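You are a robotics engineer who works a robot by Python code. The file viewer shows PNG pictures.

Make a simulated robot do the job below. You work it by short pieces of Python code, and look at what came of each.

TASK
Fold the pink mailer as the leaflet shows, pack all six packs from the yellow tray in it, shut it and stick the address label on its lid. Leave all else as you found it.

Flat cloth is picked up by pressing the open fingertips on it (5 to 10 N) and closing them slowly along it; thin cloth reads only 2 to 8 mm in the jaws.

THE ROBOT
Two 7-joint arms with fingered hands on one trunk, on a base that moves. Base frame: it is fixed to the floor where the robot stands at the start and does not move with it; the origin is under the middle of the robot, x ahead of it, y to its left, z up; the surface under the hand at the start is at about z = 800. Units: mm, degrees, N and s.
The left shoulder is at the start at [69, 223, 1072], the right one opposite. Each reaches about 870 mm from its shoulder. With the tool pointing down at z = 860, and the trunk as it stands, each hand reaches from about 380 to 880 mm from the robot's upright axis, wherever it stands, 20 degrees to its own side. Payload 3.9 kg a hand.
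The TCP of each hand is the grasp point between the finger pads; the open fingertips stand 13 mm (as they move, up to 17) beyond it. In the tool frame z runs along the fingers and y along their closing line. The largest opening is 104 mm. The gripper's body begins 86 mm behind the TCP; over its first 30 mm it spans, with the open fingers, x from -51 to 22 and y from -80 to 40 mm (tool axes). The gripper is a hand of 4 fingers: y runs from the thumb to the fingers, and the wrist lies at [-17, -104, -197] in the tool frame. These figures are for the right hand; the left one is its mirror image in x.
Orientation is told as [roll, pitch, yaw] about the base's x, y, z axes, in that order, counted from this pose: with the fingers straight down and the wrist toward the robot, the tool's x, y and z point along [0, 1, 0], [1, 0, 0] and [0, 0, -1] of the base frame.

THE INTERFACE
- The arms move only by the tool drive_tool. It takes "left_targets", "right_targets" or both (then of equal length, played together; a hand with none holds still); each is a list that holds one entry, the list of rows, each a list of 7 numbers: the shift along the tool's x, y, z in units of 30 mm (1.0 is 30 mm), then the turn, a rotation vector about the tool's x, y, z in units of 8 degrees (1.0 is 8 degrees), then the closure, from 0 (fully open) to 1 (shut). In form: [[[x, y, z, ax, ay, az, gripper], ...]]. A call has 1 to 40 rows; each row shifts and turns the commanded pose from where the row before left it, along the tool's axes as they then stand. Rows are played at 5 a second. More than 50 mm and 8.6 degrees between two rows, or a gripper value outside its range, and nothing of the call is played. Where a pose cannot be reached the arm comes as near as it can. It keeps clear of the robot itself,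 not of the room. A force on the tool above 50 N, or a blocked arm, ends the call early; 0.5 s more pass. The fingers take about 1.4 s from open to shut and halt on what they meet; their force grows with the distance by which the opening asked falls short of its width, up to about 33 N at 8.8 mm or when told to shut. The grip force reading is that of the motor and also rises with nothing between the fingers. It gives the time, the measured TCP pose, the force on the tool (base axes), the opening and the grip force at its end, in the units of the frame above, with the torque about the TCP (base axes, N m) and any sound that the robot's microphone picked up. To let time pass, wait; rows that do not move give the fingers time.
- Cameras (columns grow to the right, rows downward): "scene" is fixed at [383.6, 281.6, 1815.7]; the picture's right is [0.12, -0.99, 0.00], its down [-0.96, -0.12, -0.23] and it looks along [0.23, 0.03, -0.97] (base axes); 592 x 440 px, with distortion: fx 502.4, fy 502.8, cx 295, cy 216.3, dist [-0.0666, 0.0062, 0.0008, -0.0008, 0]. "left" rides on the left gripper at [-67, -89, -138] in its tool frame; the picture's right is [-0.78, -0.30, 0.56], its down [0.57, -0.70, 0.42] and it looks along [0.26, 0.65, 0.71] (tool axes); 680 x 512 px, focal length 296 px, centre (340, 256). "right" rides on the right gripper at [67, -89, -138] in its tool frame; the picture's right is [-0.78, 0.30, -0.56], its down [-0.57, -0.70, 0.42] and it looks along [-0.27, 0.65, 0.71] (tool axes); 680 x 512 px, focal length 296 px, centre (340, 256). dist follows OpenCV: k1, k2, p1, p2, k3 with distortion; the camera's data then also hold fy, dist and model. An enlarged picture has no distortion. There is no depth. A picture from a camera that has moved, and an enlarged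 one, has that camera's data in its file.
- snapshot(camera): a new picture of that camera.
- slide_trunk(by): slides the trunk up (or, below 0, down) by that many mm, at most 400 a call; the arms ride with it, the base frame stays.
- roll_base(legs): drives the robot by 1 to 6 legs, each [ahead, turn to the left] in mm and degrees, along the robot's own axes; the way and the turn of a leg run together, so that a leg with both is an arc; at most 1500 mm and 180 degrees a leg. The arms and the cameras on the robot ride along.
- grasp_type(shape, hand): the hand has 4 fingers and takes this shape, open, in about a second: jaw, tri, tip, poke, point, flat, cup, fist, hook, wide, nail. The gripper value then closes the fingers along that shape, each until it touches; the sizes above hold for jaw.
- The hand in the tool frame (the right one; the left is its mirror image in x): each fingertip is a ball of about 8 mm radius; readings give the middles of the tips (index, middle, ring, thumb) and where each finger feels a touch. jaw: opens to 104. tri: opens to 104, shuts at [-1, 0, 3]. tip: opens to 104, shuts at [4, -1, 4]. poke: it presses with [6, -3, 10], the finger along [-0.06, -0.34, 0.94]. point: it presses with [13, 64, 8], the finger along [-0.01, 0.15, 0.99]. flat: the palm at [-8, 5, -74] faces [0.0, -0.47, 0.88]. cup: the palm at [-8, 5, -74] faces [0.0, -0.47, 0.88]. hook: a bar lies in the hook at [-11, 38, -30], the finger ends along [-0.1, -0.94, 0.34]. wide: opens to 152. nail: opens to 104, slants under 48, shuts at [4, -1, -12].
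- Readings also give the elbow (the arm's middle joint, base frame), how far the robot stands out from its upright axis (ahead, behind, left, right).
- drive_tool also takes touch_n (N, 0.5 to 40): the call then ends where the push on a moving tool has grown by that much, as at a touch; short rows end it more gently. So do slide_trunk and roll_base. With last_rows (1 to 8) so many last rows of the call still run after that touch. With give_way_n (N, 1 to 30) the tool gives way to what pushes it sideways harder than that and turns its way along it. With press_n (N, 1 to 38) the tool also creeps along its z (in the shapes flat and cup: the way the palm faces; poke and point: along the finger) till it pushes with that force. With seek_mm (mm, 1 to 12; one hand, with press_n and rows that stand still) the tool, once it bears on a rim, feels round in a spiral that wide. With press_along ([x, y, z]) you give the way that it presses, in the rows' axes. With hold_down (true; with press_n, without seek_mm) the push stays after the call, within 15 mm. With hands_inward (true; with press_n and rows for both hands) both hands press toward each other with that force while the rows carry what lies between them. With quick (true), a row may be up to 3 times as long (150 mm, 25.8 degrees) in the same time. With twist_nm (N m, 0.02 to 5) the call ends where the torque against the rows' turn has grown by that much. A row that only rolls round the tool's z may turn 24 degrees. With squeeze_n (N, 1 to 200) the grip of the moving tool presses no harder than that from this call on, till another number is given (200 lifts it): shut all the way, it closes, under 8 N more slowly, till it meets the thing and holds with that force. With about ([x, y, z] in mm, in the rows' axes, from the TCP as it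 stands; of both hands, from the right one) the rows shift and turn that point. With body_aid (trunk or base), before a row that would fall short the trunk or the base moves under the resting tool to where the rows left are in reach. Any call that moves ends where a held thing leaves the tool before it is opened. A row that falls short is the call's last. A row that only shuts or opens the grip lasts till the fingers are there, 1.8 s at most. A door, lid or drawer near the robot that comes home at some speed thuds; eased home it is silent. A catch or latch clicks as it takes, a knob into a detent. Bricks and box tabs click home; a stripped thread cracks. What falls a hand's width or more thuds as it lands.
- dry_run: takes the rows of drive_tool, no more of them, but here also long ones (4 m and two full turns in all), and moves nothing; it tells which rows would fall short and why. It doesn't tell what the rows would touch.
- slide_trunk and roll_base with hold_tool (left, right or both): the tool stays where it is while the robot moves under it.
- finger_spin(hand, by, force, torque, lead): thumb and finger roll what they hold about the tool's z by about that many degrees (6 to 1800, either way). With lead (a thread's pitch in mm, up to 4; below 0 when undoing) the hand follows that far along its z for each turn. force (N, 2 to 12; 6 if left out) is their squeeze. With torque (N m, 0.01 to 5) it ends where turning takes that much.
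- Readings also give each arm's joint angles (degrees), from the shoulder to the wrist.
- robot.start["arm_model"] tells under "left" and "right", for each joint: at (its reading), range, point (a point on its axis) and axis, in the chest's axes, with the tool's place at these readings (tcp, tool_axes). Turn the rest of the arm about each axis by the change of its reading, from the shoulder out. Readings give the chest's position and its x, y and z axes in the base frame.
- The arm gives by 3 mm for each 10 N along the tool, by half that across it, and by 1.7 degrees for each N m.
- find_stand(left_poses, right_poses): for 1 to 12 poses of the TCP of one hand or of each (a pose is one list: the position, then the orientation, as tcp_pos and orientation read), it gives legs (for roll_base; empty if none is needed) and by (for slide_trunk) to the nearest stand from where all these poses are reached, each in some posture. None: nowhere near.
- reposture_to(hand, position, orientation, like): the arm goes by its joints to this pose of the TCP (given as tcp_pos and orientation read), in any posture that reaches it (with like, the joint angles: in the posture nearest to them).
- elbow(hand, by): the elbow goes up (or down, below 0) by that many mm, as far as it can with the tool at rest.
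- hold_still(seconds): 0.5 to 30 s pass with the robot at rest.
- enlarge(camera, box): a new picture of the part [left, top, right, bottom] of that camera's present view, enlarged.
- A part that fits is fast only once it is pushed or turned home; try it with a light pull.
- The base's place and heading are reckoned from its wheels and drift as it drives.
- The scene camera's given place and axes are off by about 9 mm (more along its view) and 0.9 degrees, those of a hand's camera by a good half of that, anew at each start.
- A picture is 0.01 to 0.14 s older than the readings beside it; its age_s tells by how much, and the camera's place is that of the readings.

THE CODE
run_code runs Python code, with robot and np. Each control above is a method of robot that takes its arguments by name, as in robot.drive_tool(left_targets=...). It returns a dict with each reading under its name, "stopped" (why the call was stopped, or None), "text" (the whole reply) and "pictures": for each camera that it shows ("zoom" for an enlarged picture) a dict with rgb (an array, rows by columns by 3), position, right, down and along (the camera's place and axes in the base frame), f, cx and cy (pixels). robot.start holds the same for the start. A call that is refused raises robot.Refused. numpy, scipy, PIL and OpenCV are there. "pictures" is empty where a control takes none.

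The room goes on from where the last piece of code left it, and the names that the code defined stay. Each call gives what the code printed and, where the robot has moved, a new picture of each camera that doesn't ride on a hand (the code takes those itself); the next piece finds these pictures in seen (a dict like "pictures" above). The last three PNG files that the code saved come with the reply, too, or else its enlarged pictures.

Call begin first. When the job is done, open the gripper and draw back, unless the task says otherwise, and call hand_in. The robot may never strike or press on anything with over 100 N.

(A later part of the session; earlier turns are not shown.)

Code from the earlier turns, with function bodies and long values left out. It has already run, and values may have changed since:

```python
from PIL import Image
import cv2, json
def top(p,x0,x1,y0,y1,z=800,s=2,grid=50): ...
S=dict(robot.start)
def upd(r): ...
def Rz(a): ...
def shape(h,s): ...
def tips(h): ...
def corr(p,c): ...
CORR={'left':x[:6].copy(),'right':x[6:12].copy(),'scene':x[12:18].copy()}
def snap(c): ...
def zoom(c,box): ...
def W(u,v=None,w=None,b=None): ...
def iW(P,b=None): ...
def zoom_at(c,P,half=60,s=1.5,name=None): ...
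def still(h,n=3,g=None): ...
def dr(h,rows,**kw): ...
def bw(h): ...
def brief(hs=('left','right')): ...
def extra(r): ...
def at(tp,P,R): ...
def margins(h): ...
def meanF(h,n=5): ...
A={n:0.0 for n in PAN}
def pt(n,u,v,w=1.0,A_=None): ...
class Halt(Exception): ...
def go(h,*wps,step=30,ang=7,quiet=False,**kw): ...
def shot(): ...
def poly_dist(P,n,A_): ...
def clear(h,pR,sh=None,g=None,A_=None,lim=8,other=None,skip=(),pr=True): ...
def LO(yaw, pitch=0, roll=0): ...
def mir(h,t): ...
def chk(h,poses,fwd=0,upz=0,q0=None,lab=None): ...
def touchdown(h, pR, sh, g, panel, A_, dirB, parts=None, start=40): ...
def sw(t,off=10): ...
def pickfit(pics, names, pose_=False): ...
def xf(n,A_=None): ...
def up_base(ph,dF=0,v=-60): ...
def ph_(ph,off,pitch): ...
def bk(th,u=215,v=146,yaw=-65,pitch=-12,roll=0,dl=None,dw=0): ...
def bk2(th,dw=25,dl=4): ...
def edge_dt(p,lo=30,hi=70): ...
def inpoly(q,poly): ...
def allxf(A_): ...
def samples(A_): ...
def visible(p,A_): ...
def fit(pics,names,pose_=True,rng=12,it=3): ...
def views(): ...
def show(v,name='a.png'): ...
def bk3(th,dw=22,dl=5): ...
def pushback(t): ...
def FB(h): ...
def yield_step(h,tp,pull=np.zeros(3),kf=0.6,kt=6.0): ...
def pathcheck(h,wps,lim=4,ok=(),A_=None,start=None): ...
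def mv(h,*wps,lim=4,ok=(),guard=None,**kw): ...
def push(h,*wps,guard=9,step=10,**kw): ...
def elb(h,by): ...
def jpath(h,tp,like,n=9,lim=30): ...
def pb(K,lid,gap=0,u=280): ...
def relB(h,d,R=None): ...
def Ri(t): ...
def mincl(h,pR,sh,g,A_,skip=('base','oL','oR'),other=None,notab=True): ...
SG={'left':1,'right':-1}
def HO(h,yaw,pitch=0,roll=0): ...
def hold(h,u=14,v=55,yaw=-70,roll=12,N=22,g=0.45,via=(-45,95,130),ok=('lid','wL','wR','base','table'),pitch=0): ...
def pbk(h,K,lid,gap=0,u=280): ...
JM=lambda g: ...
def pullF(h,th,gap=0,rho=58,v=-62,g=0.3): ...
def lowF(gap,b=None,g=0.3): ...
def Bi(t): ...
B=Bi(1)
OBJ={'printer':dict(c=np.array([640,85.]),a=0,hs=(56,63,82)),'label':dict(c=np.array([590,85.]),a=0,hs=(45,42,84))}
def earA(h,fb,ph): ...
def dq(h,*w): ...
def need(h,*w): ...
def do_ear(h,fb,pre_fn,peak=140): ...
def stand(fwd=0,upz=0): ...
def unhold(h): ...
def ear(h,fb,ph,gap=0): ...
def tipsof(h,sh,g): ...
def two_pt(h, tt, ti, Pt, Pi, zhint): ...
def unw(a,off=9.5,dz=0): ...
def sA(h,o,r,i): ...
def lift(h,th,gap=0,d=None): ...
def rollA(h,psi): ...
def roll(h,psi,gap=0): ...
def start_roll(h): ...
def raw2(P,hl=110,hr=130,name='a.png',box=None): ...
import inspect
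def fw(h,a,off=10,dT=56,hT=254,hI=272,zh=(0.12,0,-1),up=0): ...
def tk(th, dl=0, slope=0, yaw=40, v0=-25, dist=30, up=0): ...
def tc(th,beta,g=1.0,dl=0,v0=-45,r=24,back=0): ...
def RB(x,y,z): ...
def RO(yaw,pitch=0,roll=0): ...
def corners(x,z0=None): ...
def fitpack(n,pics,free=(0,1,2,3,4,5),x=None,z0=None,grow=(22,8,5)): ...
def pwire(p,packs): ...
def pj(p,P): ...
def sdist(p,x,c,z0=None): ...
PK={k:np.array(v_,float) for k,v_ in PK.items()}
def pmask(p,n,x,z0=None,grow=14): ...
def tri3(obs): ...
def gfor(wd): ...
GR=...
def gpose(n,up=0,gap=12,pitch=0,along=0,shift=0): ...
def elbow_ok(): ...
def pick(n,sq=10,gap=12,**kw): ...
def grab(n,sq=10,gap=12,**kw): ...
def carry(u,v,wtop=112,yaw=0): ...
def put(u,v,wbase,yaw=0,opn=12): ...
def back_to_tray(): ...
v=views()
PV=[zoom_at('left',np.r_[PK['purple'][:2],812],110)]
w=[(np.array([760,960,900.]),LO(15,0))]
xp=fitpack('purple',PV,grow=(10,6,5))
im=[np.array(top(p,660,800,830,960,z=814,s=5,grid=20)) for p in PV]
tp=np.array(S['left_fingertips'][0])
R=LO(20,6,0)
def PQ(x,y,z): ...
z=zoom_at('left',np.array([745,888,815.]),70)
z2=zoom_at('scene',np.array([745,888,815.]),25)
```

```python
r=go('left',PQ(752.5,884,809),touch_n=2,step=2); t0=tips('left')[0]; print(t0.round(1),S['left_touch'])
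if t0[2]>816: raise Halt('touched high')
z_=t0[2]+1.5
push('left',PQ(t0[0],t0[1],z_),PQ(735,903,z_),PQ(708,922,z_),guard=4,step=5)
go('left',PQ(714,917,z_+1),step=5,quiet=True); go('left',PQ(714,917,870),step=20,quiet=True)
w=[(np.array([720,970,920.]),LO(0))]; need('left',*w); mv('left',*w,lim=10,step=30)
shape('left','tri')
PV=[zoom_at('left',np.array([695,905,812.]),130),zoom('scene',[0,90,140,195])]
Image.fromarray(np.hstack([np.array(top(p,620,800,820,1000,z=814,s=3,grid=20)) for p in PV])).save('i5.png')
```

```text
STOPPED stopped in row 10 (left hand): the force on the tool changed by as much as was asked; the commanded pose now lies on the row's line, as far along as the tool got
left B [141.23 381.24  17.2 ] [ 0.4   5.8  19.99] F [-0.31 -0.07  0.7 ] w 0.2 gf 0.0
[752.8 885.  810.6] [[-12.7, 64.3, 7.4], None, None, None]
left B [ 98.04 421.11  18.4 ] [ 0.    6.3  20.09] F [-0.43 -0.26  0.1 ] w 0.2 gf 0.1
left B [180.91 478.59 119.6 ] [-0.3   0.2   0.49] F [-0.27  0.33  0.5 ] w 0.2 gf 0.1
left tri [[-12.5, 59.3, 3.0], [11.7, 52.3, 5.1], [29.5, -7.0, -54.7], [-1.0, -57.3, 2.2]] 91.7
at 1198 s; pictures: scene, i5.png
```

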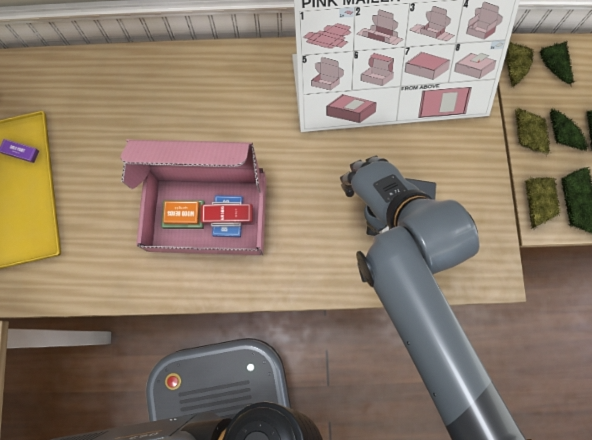

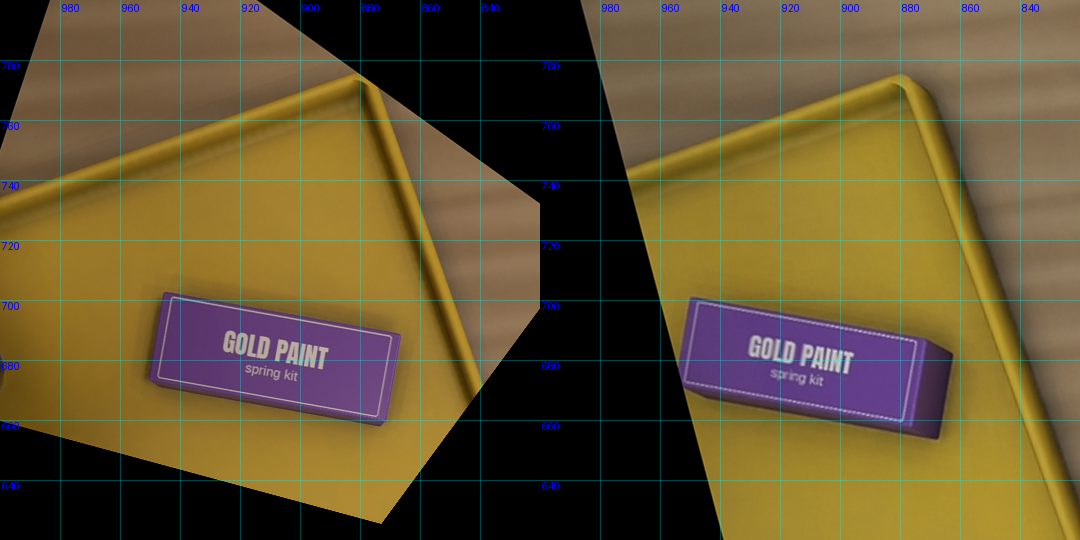

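```python
PK['purple']=np.array([680.5,908.5,79.7,80,29.4,15]); x=PK['purple']; OBJ['purple']={'c':x[:2].copy(),'a':x[2],'hs':(x[3]/2,x[4]/2,19)}
GR['purple']=(x[2]-90,x[4],'tri',1)
pick('purple',gap=16); grab('purple',gap=16)
if not 22<S['left_width']<33: raise Halt('grip')
carry(2,53); put(2,53,39)
v=views(); fit(v,['F','K','lid','tuck','wL','wR'],rng=4); show(v,'i6.png')
```

```text
elbow [ 226.  939. 1087.]
purple tips [[-10.0, 29.4, 3.5], [10.6, 30.4, 4.0], [30.1, -6.3, -53.6], [0.6, -30.7, 2.2]] 45.7
STOPPED stopped in row 9 (left hand): the force on the tool changed by as much as was asked; the commanded pose now lies on the row's line, as far along as the tool got
tips z [813.  812.5 869.9 814.1] [None, None, None, [-3.6, -35.8, 13.1]]
left B [133.29 417.93  18.2 ] [ -0.2   -0.2  -15.71] F [0.09 1.   0.3 ] w 25.0 gf 10.1
[[-9.1, 14.7, 4.4], [10.5, 14.0, 4.0], None, [-0.1, -15.5, 3.1]]
left B [133.03 416.15 118.8 ] [ -0.2   -0.2  -15.71] F [-0.47 -0.76 -1.  ] w 25.0 gf 10.2
weight N [ 0.07 -0.2  -0.76] width 25.0
left B [  1.04  51.6  110.3 ] [0.1  0.3  0.29] F [-0.63 -0.34 -0.3 ] w 25.2 gf 9.7
[295.7, 819.4, 1015.4]
STOPPED stopped in row 8 (left hand): the force on the tool changed by as much as was asked; the commanded pose now lies on the row's line, as far along as the tool got
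left B [ 1.7  52.24 49.6 ] [ 0.2  -0.2  -0.31] F [-0.53  0.75  0.1 ] w 26.1 gf 10.3
underside w 34.9
left B [ 1.81 52.33 49.6 ] [ 0.2  -0.3  -0.31] F [-0.19  0.12  0.2 ] w 40.8 gf 0.0
{'F': 86.9, 'K': 87.6, 'lid': 4.2, 'tuck': 54.5, 'wL': 79.7, 'wR': 80.6} [584.2 477.1] 4.93 med px 0.70
at 1228 s; pictures: scene, pk_purple.png, i6.png
```

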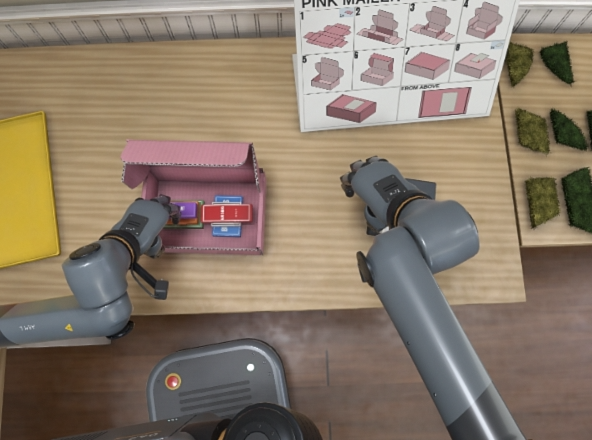

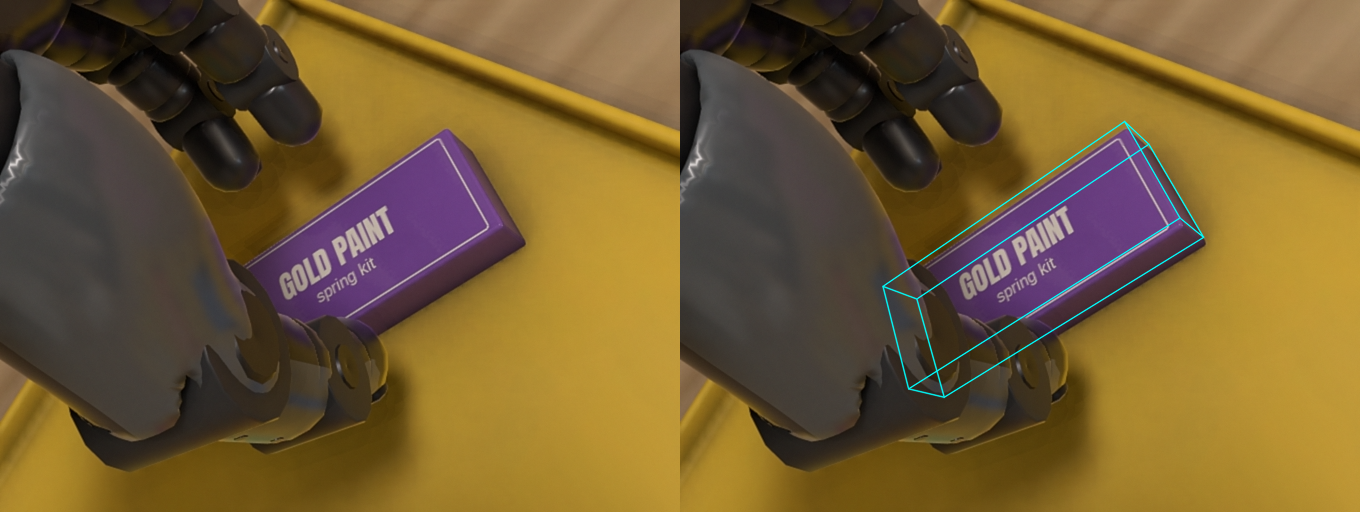

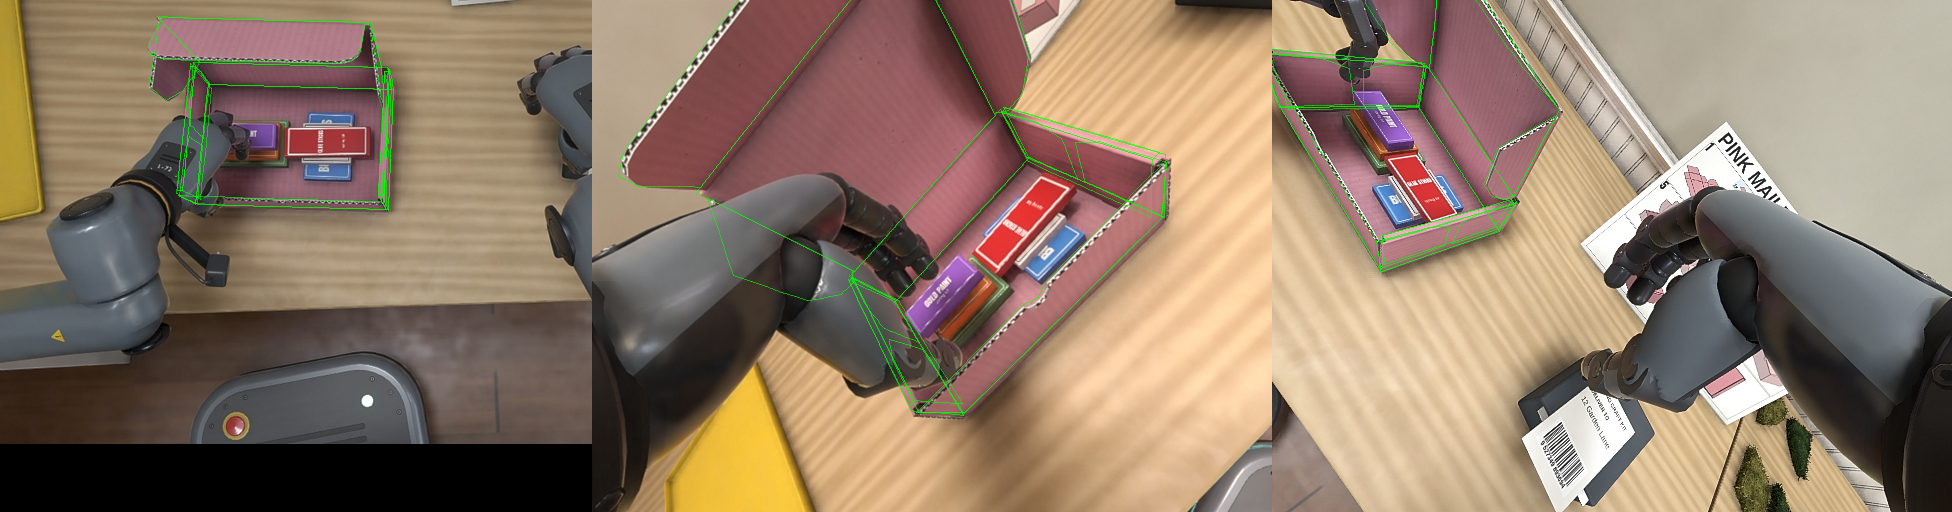

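```python
for n in PK: OBJ.pop(n,None)
w=[(W(-70,170,170),LO(-35))]; need('left',*w); mv('left',*w,lim=8,step=30)
z=zoom_at('scene',W(0,0,30),80); Image.fromarray(z['rgb']).save('packed.png')
r=upd(robot.roll_base(legs=[[-105,0],[0,-27]])); extra(r); print(r['stopped'],S['robot x, y, heading'],S['left_elbow'],S['right_elbow']); brief()
margins('left'); margins('right')
v=views(); show(v,'i7.png')
```

```text
left B [-70.04 168.94 168.8 ] [ -0.1   -0.1  -35.03] F [-0.32 -0.27  0.1 ] w 40.8 gf 0.2
None [-16.2, 432.6, -10.7] [291.3, 816.3, 1070.2] [-150.8, 6.3, 1320.3]
left B [-153.56  -67.45  169.3 ] [  0.     0.   -62.23] F [ 0.19  1.09 -1.  ] w 40.8 gf 0.0
right B [-333.94 -491.12  260.7 ] [-0.2  -0.2  -0.33] F [ 0.07 -0.31 -1.2 ] w 40.6 gf 0.1
left [ 35.6  57.1 -42.5 139.6  51.8 -72.8  30.8] margin 4.400000000000006
right [ 72.4 144.4 -75.9 142.5 114.9 -39.9  -3. ] margin 1.5
at 1232 s; pictures: scene, packed.png, i7.png
```

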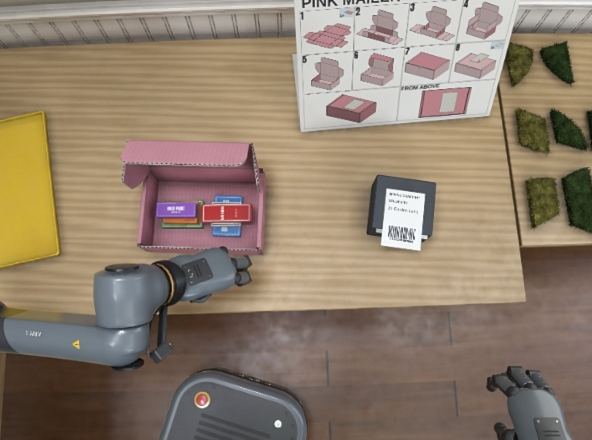

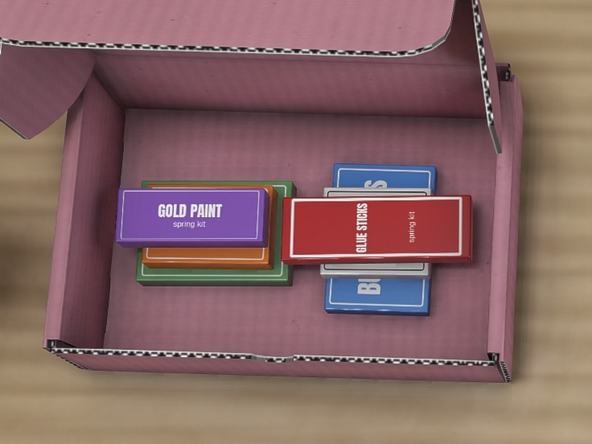

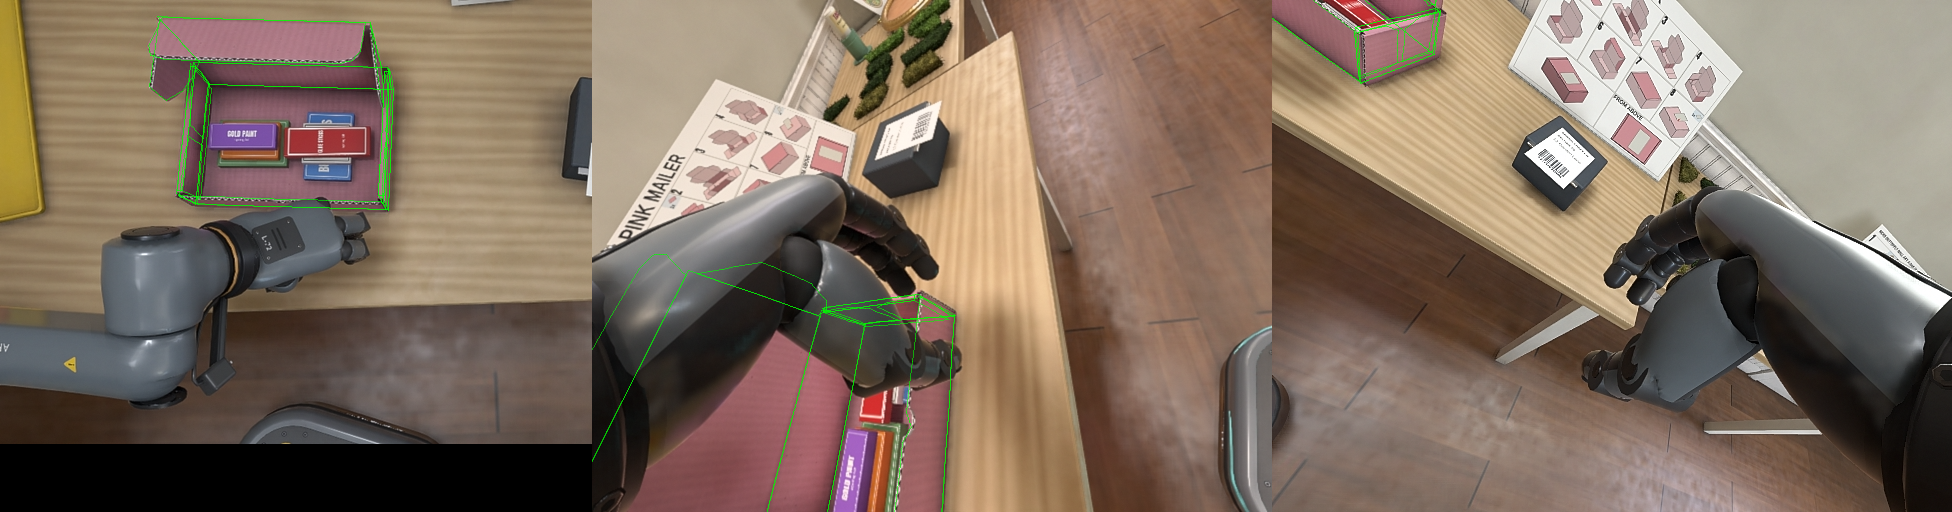

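```python
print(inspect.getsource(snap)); print(CORR)
w=[(W(-150,150,170),LO(-60),0.3),(W(-60,300,130),LO(-45,-5))]; print(dq('left',*w)); need('left',*w); mv('left',*w,lim=10,step=30)
w=[(W(-230,-380,260),HO('right',-5,0,0)),(W(-130,-150,230),HO('right',-10,0,0))]; print(dq('right',*w)); need('right',*w); mv('right',*w,lim=10,step=30)
margins('left'); margins('right')
v=views(); B0={'c':B['c'].copy(),'a':B['a']}; A0=dict(A)
fit(v[:1],[],rng=4); Bs={'c':B['c'].copy(),'a':B['a']}
fit(v[1:],[],rng=4); Bh={'c':B['c'].copy(),'a':B['a']}
show(v,'i8.png')
```

```text
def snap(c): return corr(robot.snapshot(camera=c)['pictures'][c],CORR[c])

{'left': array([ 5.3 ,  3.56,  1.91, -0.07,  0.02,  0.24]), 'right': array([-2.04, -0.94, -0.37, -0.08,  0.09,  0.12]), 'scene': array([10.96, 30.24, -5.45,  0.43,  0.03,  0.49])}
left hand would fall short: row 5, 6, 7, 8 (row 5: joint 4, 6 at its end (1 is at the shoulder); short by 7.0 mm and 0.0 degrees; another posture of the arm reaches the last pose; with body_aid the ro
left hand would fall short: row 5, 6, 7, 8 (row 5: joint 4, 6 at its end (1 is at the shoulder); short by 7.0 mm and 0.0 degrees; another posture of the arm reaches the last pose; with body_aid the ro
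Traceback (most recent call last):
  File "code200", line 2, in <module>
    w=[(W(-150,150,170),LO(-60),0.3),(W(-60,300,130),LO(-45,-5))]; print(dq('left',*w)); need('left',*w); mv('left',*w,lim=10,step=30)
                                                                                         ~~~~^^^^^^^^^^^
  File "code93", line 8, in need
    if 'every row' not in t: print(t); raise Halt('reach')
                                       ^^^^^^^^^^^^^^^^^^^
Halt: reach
at 1232 s; pictures: scene
```

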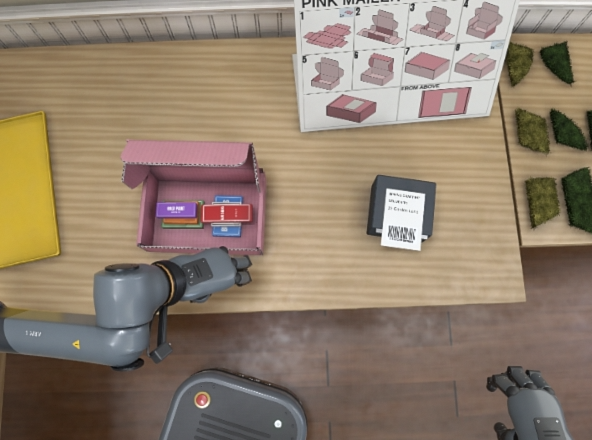

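```python
for w in ([(W(-110,-20,150),LO(-75),0.5),(W(-95,170,140),LO(-80)),(W(-50,290,130),LO(-65,-5),0.3)],[(W(-110,-20,130),LO(-85),0.5),(W(-85,170,125),LO(-88)),(W(-40,290,125),LO(-70,-5),0.3)]):
    t_=dq('left',*w); print(t_[:200],pathcheck('left',w,10))
    if 'every row' in t_: break
need('left',*w); mv('left',*w,lim=10,step=30); print(S['left_elbow'])
w=[(W(-230,-380,260),HO('right',-5,0,0)),(W(-130,-150,230),HO('right',-10,0,0))]; print(dq('right',*w)); need('right',*w); mv('right',*w,lim=10,step=30)
margins('left'); margins('right')
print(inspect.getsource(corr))
v=views(); B0={'c':B['c'].copy(),'a':B['a']}; A0=dict(A)
fit(v[:1],[],rng=4); Bs={'c':B['c'].copy(),'a':B['a']}
fit(v[1:],[],rng=4); Bh={'c':B['c'].copy(),'a':B['a']}
show(v,'i8.png')
```

```text
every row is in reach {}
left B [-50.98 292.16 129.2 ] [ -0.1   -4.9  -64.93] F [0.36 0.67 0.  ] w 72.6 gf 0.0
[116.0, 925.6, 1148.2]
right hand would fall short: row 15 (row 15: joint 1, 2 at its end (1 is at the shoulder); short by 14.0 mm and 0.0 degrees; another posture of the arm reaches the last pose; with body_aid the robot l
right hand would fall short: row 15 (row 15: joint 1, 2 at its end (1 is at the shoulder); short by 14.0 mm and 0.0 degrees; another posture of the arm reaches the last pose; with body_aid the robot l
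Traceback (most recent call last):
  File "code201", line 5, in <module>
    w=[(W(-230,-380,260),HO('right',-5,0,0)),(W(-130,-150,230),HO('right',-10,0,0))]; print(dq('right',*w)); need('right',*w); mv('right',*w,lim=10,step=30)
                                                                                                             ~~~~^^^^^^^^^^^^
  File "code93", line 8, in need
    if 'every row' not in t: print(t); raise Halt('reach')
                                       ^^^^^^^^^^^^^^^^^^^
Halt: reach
at 1235 s; pictures: scene
```

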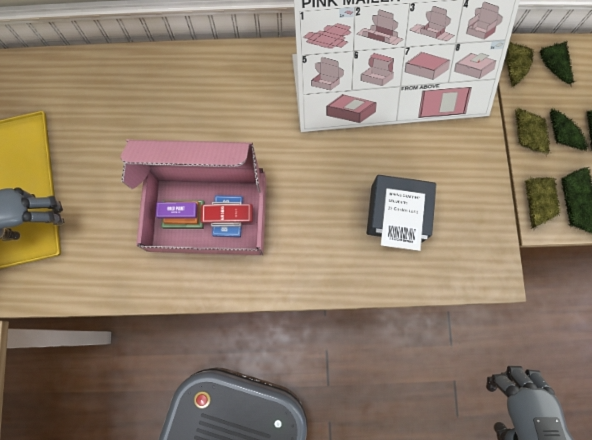

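```python
w=[(W(-210,-440,220),HO('right',-15,0,0))]; print(dq('right',*w)); need('right',*w); mv('right',*w,lim=10,step=30); margins('right')
elb('right',-150)
w=[(W(-130,-150,230),HO('right',-15,0,0))]; print(dq('right',*w)); need('right',*w); mv('right',*w,lim=10,step=30)
margins('left'); margins('right')
v=views(); B0={'c':B['c'].copy(),'a':B['a']}; A0=dict(A)
fit(v[:1],[],rng=4); Bs={'c':B['c'].copy(),'a':B['a']}
fit(v[1:],[],rng=4); Bh={'c':B['c'].copy(),'a':B['a']}
show(v,'i8.png')
```

```text
every row is in reach
right B [-208.52 -440.41  220.4 ] [-0.1  -0.1  14.87] F [-0.13 -0.29 -0.4 ] w 40.6 gf 0.0
right [ 67.3 114.2 -71.3 130.9 102.6 -38.9   2.5] margin 13.099999999999994
  > right hand out of reach, approached as far as the arm can: row 1
right [ 132.9  115.7 -137.7  129.8   94.9  -43.4    3.2] margin 9.300000000000011
[-24.8, -73.8, 1271.9]
every row is in reach
right B [-131.82 -148.22  233.  ] [-0.1   0.   14.77] F [-0.72 -0.24  0.1 ] w 40.6 gf 0.0
left [-24.2  81.9  20.8 111.5 112.4 -58.3 -46.4] margin 32.5
right [ 118.5   68.6 -113.1  135.2   64.5  -41.8   74.4] margin 8.800000000000011
{} [584.3 477. ] 5.24 med px 0.70
{} [588.1 472.1] 4.46 med px 0.80
at 1242 s; pictures: scene, i8.png
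```

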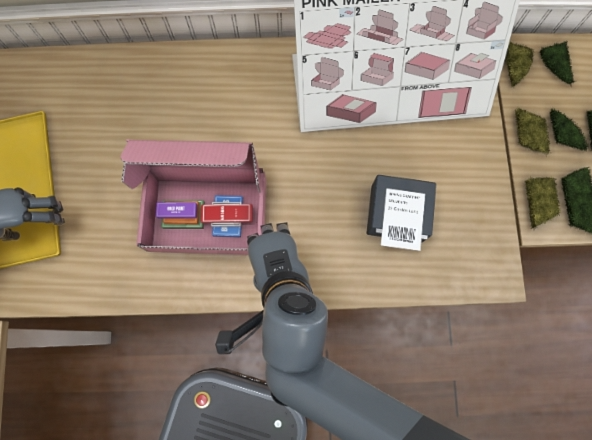

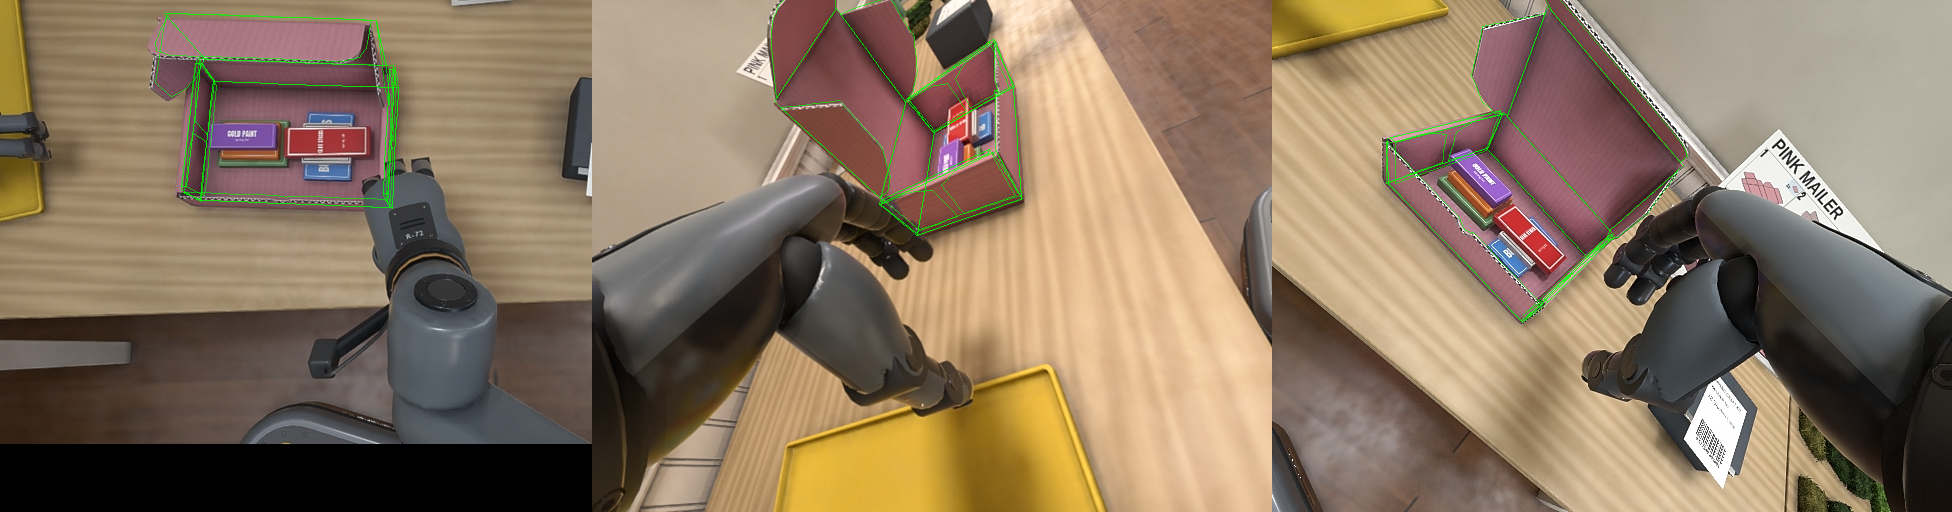

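```python
corr0=corr
DRIFT={'R':Rz(Bh['a']-Bs['a']),'t':None}; DRIFT['t']=np.r_[Bh['c'],0]-DRIFT['R']@np.r_[Bs['c'],0]
def corr(p,c):
    q=corr0(p,c)
    if c is CORR['scene']:
        q['position']=DRIFT['R']@q['position']+DRIFT['t']
        for k in('right','down','along'): q[k]=DRIFT['R']@q[k]
    return q
v=views(); fit(v,['F','K','lid','tuck','wL','wR'],rng=4)
T0=A['tuck']; LID0=A['lid']
def lp(lid,up=0,g=0.0):
    f=np.clip((lid-LID0)/70,0,1); th=T0+np.interp(lid-LID0,[0,10],[0,9]); A_={**A,'lid':lid,'tuck':th}
    R=HO('right',-0,np.interp(f,[0,1],[4,-8])); tm=tipsof('right','jaw',g)[2]
    p,R=at(tm,W(pt('tuck',301+28-9*f,0,1-9.6,A_)),R); return (p+[0,0,up],R,g),A_
for l_ in(LID0,15,30,45,60,77):
    q,A_=lp(l_); print(round(l_),iW(q[0]).round(),end=''); clear('right',q[:2],'jaw',0,A_,lim=8,other=True)
w=[(W(-60,-60,320),HO('right',-5,0,0),0),lp(LID0,60)[0]]
print(pathcheck('right',w,10)); print(dq('right',*w,*[lp(l_)[0] for l_ in(LID0,15,30,45,60,77)]))
chk('right',[lp(l_)[0][:2] for l_ in(LID0,30,60,77)])
```

```text
{'F': 88.7, 'K': 86.1, 'lid': 6.0, 'tuck': 54.0, 'wL': 78.7, 'wR': 84.0} [586.3 471.8] 4.35 med px 0.64
6 [ -1.  11. 257.]   middle2/tuck:1 index2/tuck:1 ring2/tuck:4
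15 [-30.  11. 246.]   middle2/tuck:1 index2/tuck:1 ring2/tuck:4
30 [-69.  11. 224.]   middle2/tuck:1 index2/tuck:2 ring2/tuck:5
45 [-101.   11.  193.]   middle2/tuck:1 index2/tuck:2 ring2/tuck:5
60 [-126.   11.  156.]   middle2/tuck:1 index2/tuck:2 ring2/tuck:4
77 [-141.   11.  108.]   middle2/tuck:1 index2/tuck:2 ring2/tuck:4
{}
every row is in reach
   0 [104  26 -85  89  74 -69  76] err 0.0 margin 46 elbow [ 310  159 1278]
   1 [100  32 -87 110  61 -72  92] err 0.0 margin 34 elbow [ 305  121 1267]
   2 [ 87  32 -90 121  39 -80 103] err 0.0 margin 23 elbow [ 306  102 1198]
   3 [ 70  28 -88 120  22 -86  98] err 0.0 margin 24 elbow [ 290   97 1108]
at 1242 s; pictures: scene, 1452_zoom.png
```

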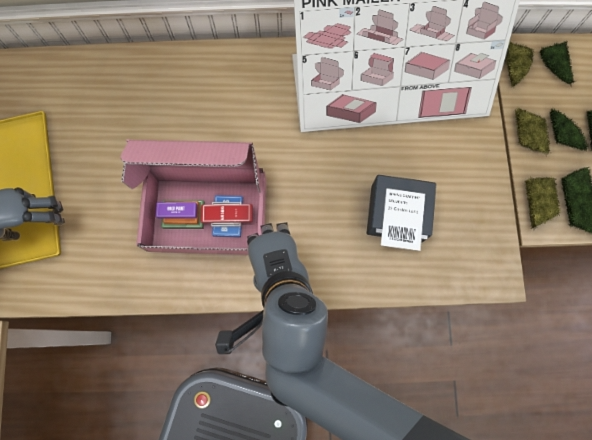

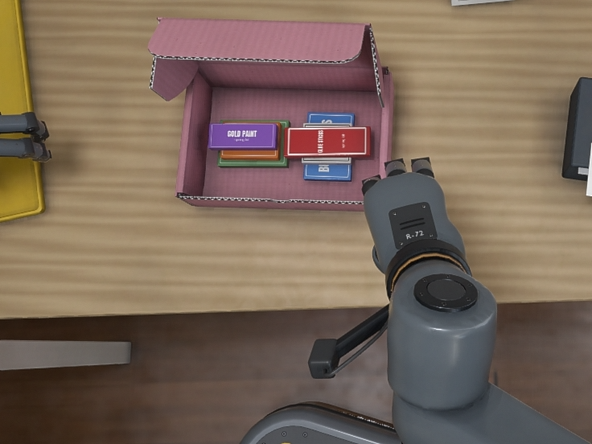

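```python
mv('right',*w,lim=10,step=30); mv('right',lp(LID0,10)[0],lim=4,step=15)
push('right',*[lp(l_)[0] for l_ in(LID0,10,15,20,25,30)],guard=7,step=6); print(S['right_touch'])
A.update(lp(30)[1])
v=views(); fit(v,['lid','tuck','wL','wR'],rng=8); show(v,'i9.png')
a=zoom_at('left',W(50,110,85),45); b=zoom_at('left',W(50,-110,85),30); c=zoom_at('right',W(50,-110,85),50)
Image.fromarray(np.hstack([a['rgb'],b['rgb'],c['rgb']])).save('j1.png')
```

```text
right B [ -1.85  10.77 315.1 ] [0.1  4.   0.65] F [-1.02 -0.22 -0.1 ] w 93.9 gf 0.1
right B [ -1.35  10.73 267.5 ] [ 0.1   3.8  -0.25] F [ 0.01  0.1  -0.1 ] w 93.9 gf 0.1
right B [-68.08  12.9  225.8 ] [-0.3  -0.6   0.35] F [ 2.09 -0.26  3.5 ] w 93.2 gf 0.0
[None, [-10.1, 62.2, 12.2], None, None]
{'lid': 27.1, 'tuck': 68.5, 'wL': 81.2, 'wR': 93.6} [585.6 473.1] 4.31 med px 0.77
at 1255 s; pictures: scene, i9.png
```

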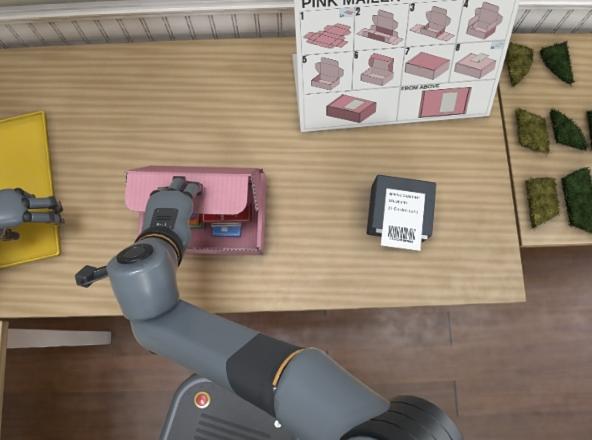

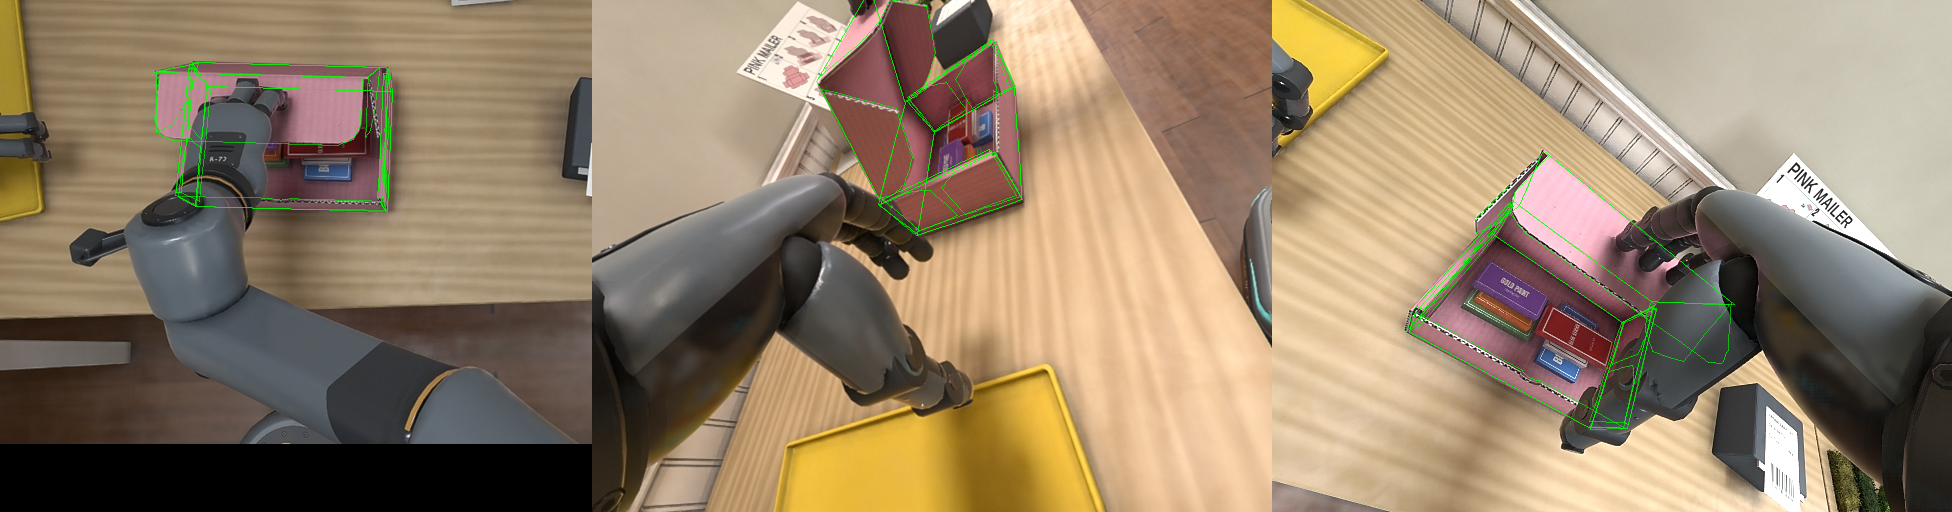

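View /workdir/runs/start0/j1.png

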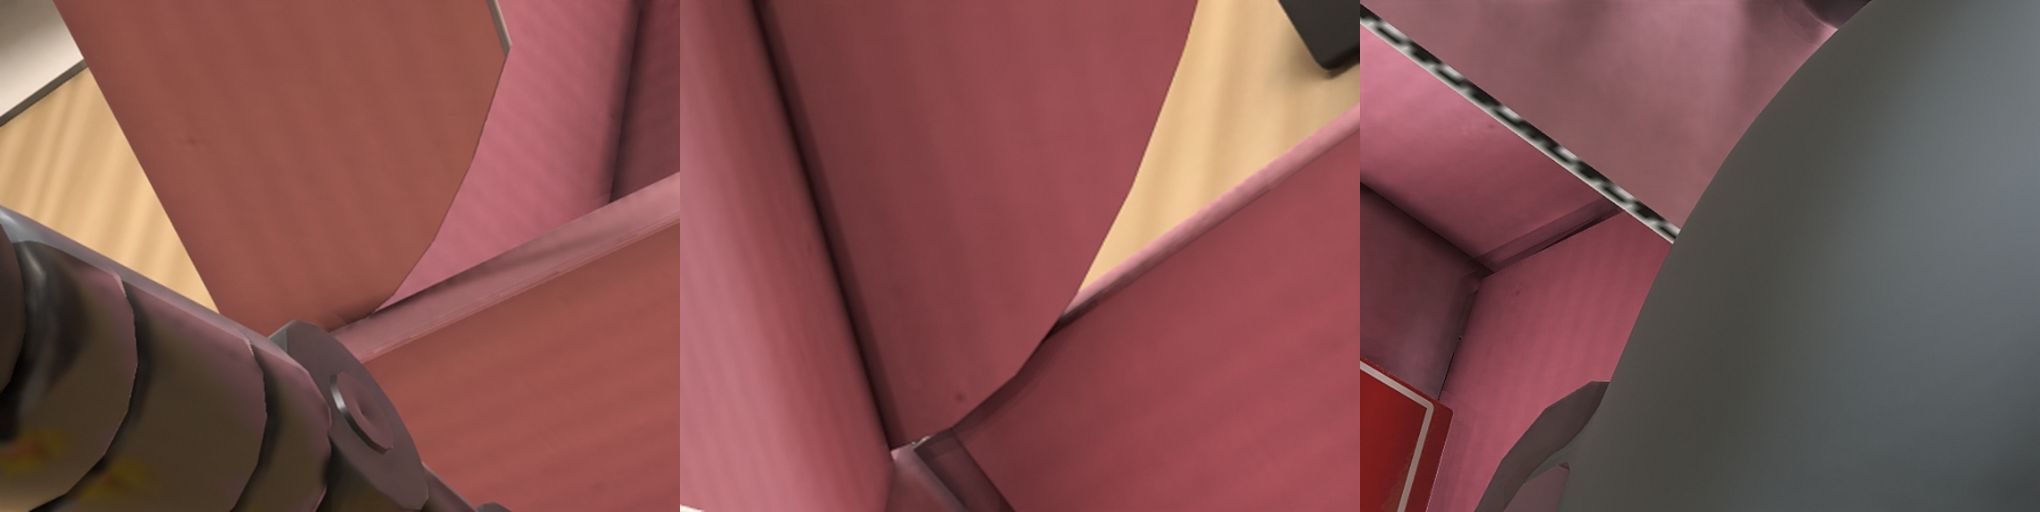

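```python
A['wR']=86
push('right',*[lp(l_)[0] for l_ in(34,38)],guard=5,step=4); print(meanF('right').round(1))
A['lid']=35
v=views(); fit(v,['lid','tuck','wL','wR'],rng=6); show(v,'j2.png')
a=zoom_at('left',W(45,110,85),45); b=zoom_at('right',W(45,110,85),40); c=zoom_at('scene',W(30,110,130),50)
Image.fromarray(np.hstack([a['rgb'],b['rgb'],cv2.resize(c['rgb'],(680,512))])).save('j3.png')
```

```text
right B [-88.99   9.36 209.5 ] [-0.   -1.6  -0.21] F [0.19 1.19 4.  ] w 93.8 gf 0.0
[-0.5 -0.3  2.8]
{'lid': 26.8, 'tuck': 86.2, 'wL': 81.7, 'wR': 86.2} [585.4 472.9] 4.47 med px 0.80
at 1265 s; pictures: scene, j2.png
```

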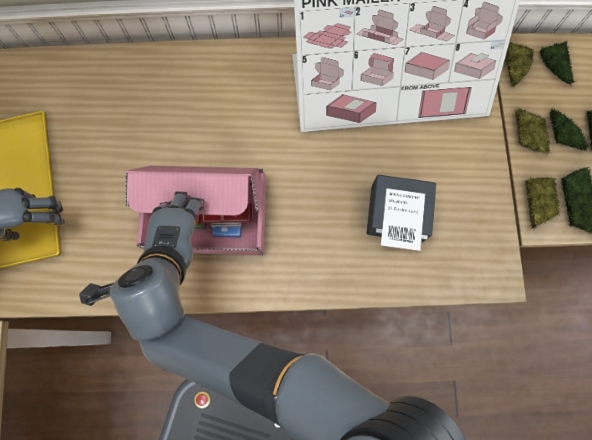

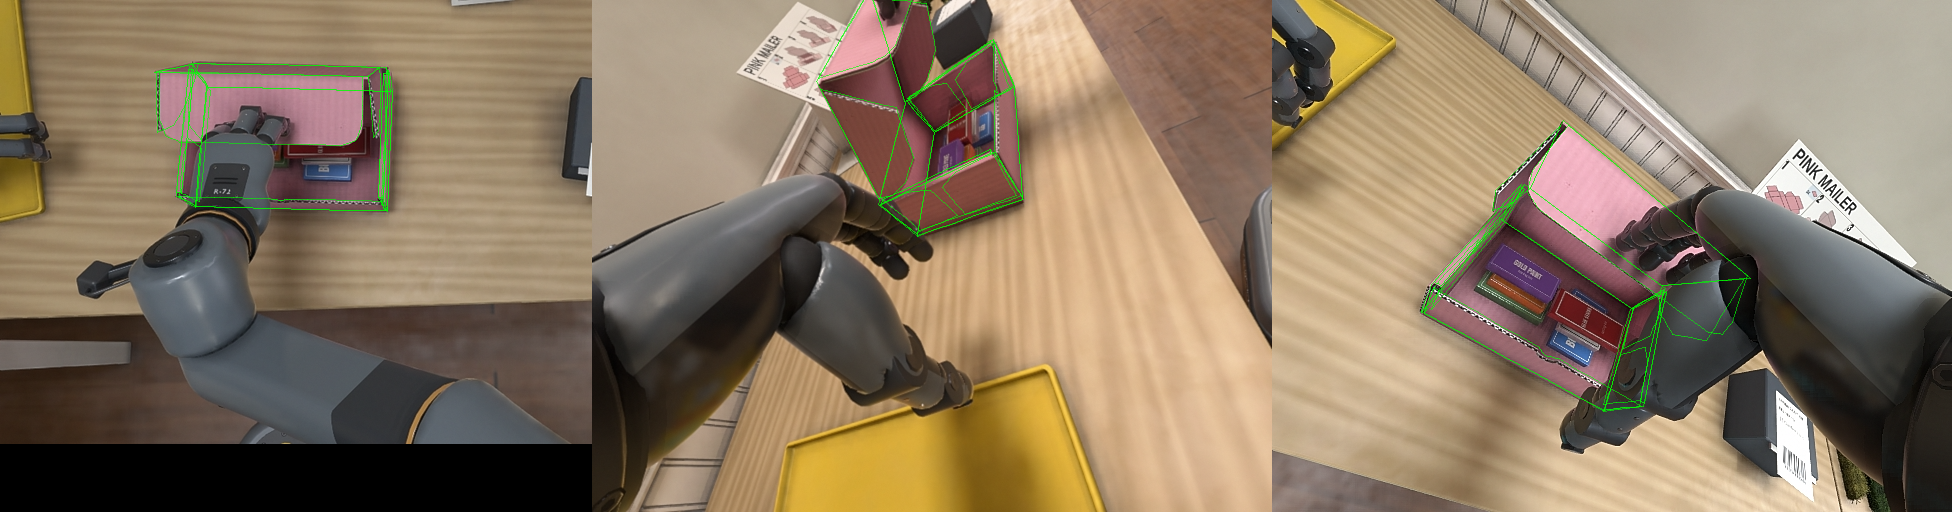

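View /workdir/runs/start0/j3.png

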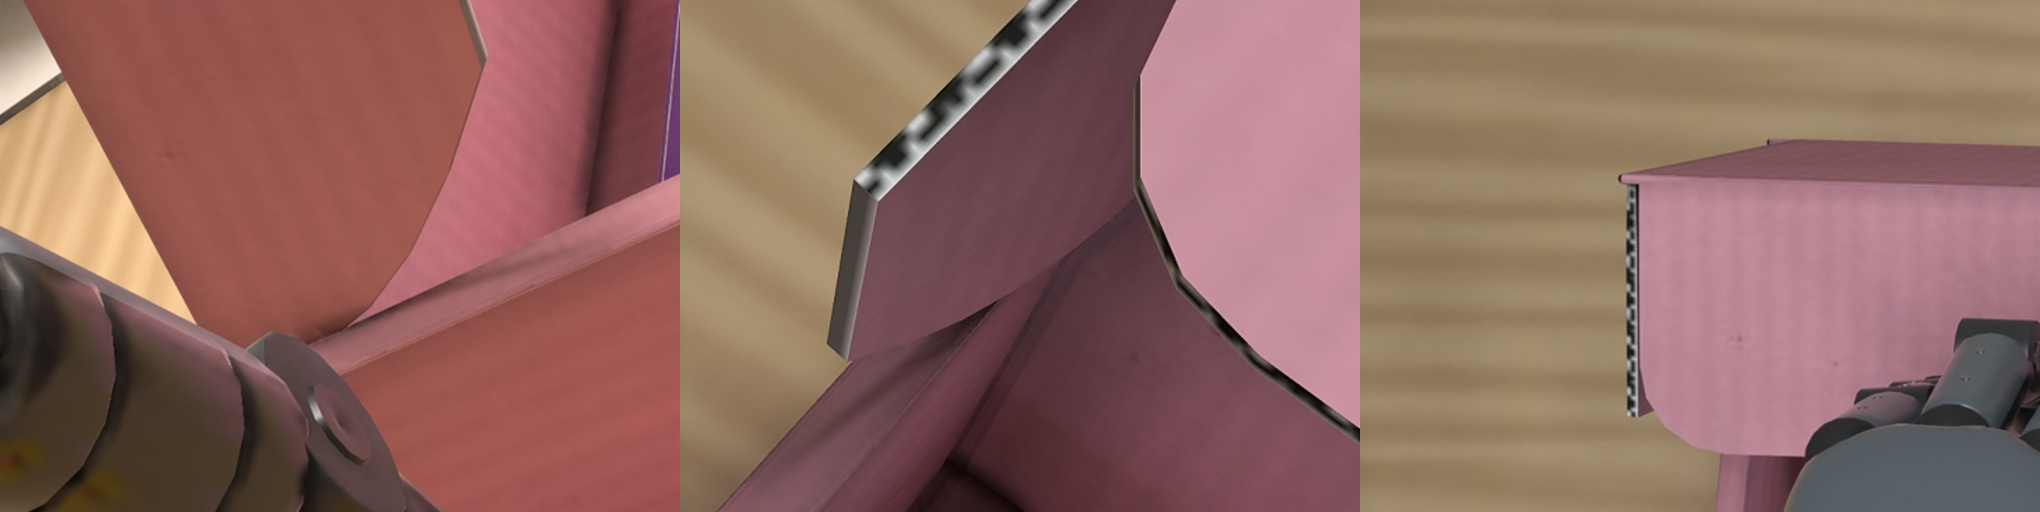

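```python
def onpanel(n,P,A_=None):
    R_,t_=xf(n,A_); return R_.T@(iW(P)-t_)
print(onpanel('tuck',tips('right')[1]).round(1))
dT=onpanel('tuck',tips('right')[1])[0]-301
def lp2(lid,th,d,up=0,pitch=-2):
    A_={**A,'lid':lid,'tuck':th}; R=HO('right',0,pitch); tm=tipsof('right','jaw',0)[2]
    p,R=at(tm,W(pt('tuck',301+d,0,1-9.6,A_)),R); return (p+[0,0,up],R,0.0)
push('right',lp2(26,72,dT),guard=6,step=4); print(meanF('right').round(1))
def gw(lid,a,gap=0,h='left',fu=240,d=48):
    s=SG[h]; n='wL' if s>0 else 'wR'; A_={**A,'lid':lid,n:a}; g=0.4; R=HO(h,-90,-42); nn=xf(n,A_)[0][:,2]
    pR=touchdown(h,at(tipsof(h,'jaw',g)[2],W(pt(n,fu,s*(107+d),1-10,A_)),R),'jaw',g,n,A_,nn,['index','middle','ring'],25)
    return (pR[0]-Rz(B['a'])@nn*gap,pR[1],g)
shape('left','jaw'); A.update(lid=26,tuck=72)
w=[gw(26,81,45),gw(26,81,8)]
for l_,a_ in((26,81),(26,95),(34,95),(42,94)):
    q=gw(l_,a_); print(l_,a_,iW(q[0]).round(),end=''); clear('left',q[:2],'jaw',0.4,{'lid':l_,'wL':a_},lim=10,other=True)
need('left',*w,gw(26,95),gw(42,94)); mv('left',*w,lim=4,step=20); print(S['left_elbow'])
push('left',gw(26,81),gw(26,88),gw(26,95),guard=5,step=3); print(S['left_touch']); bw('right')
A['wL']=94
v=views(); fit(v,['lid','tuck','wL','wR'],rng=8); show(v,'j4.png')
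```

```text
[352.9  -1.   -9.5]
right B [-87.07   9.92 222.2 ] [ 0.   -1.8  -0.37] F [0.21 0.18 0.5 ] w 94.1 gf 0.0
[-0.  -0.1  0.9]
left jaw [[-11.5, 57.7, 3.1], [11.1, 59.1, 3.4], [33.8, 52.7, 1.8], [0.1, -60.5, 1.6]] 96.3
26 81 [ -5. 157. 117.]   index2/wL:-0 middle2/wL:2 ring2/wL:8 index1/wL:10
26 95 [ -8. 144. 116.]   middle2/wL:-0 ring2/wL:1 index2/wL:3 middle1/wL:8 ring1/wL:9
34 95 [-16. 143. 105.]   middle2/wL:-0 ring2/wL:0 index2/wL:2 middle1/wL:8 ring1/wL:9
42 94 [-22. 144.  92.]   middle2/wL:0 ring2/wL:1 index2/wL:2 middle1/wL:8 ring1/wL:10
left B [ -3.12 166.15 119.8 ] [  0.2  -42.3  -90.17] F [ 0.43  0.37 -0.3 ] w 62.4 gf 0.0
[217.1, 847.0, 1023.4]
left B [ -6.77 142.66 116.4 ] [  0.1  -41.9  -90.07] F [0.76 0.74 0.6 ] w 62.9 gf 0.1
[None, [13.0, 57.4, -2.3], None, None]
right B [-87.05  10.12 222.3 ] [ 0.   -1.8  -0.37] F [-1.42 -0.19  1.7 ] w 94.1 gf 0.1
{'lid': 24.6, 'tuck': 78.9, 'wL': 99.4, 'wR': 85.3} [585.9 473.4] 4.8 med px 0.73
at 1278 s; pictures: scene, j4.png
```

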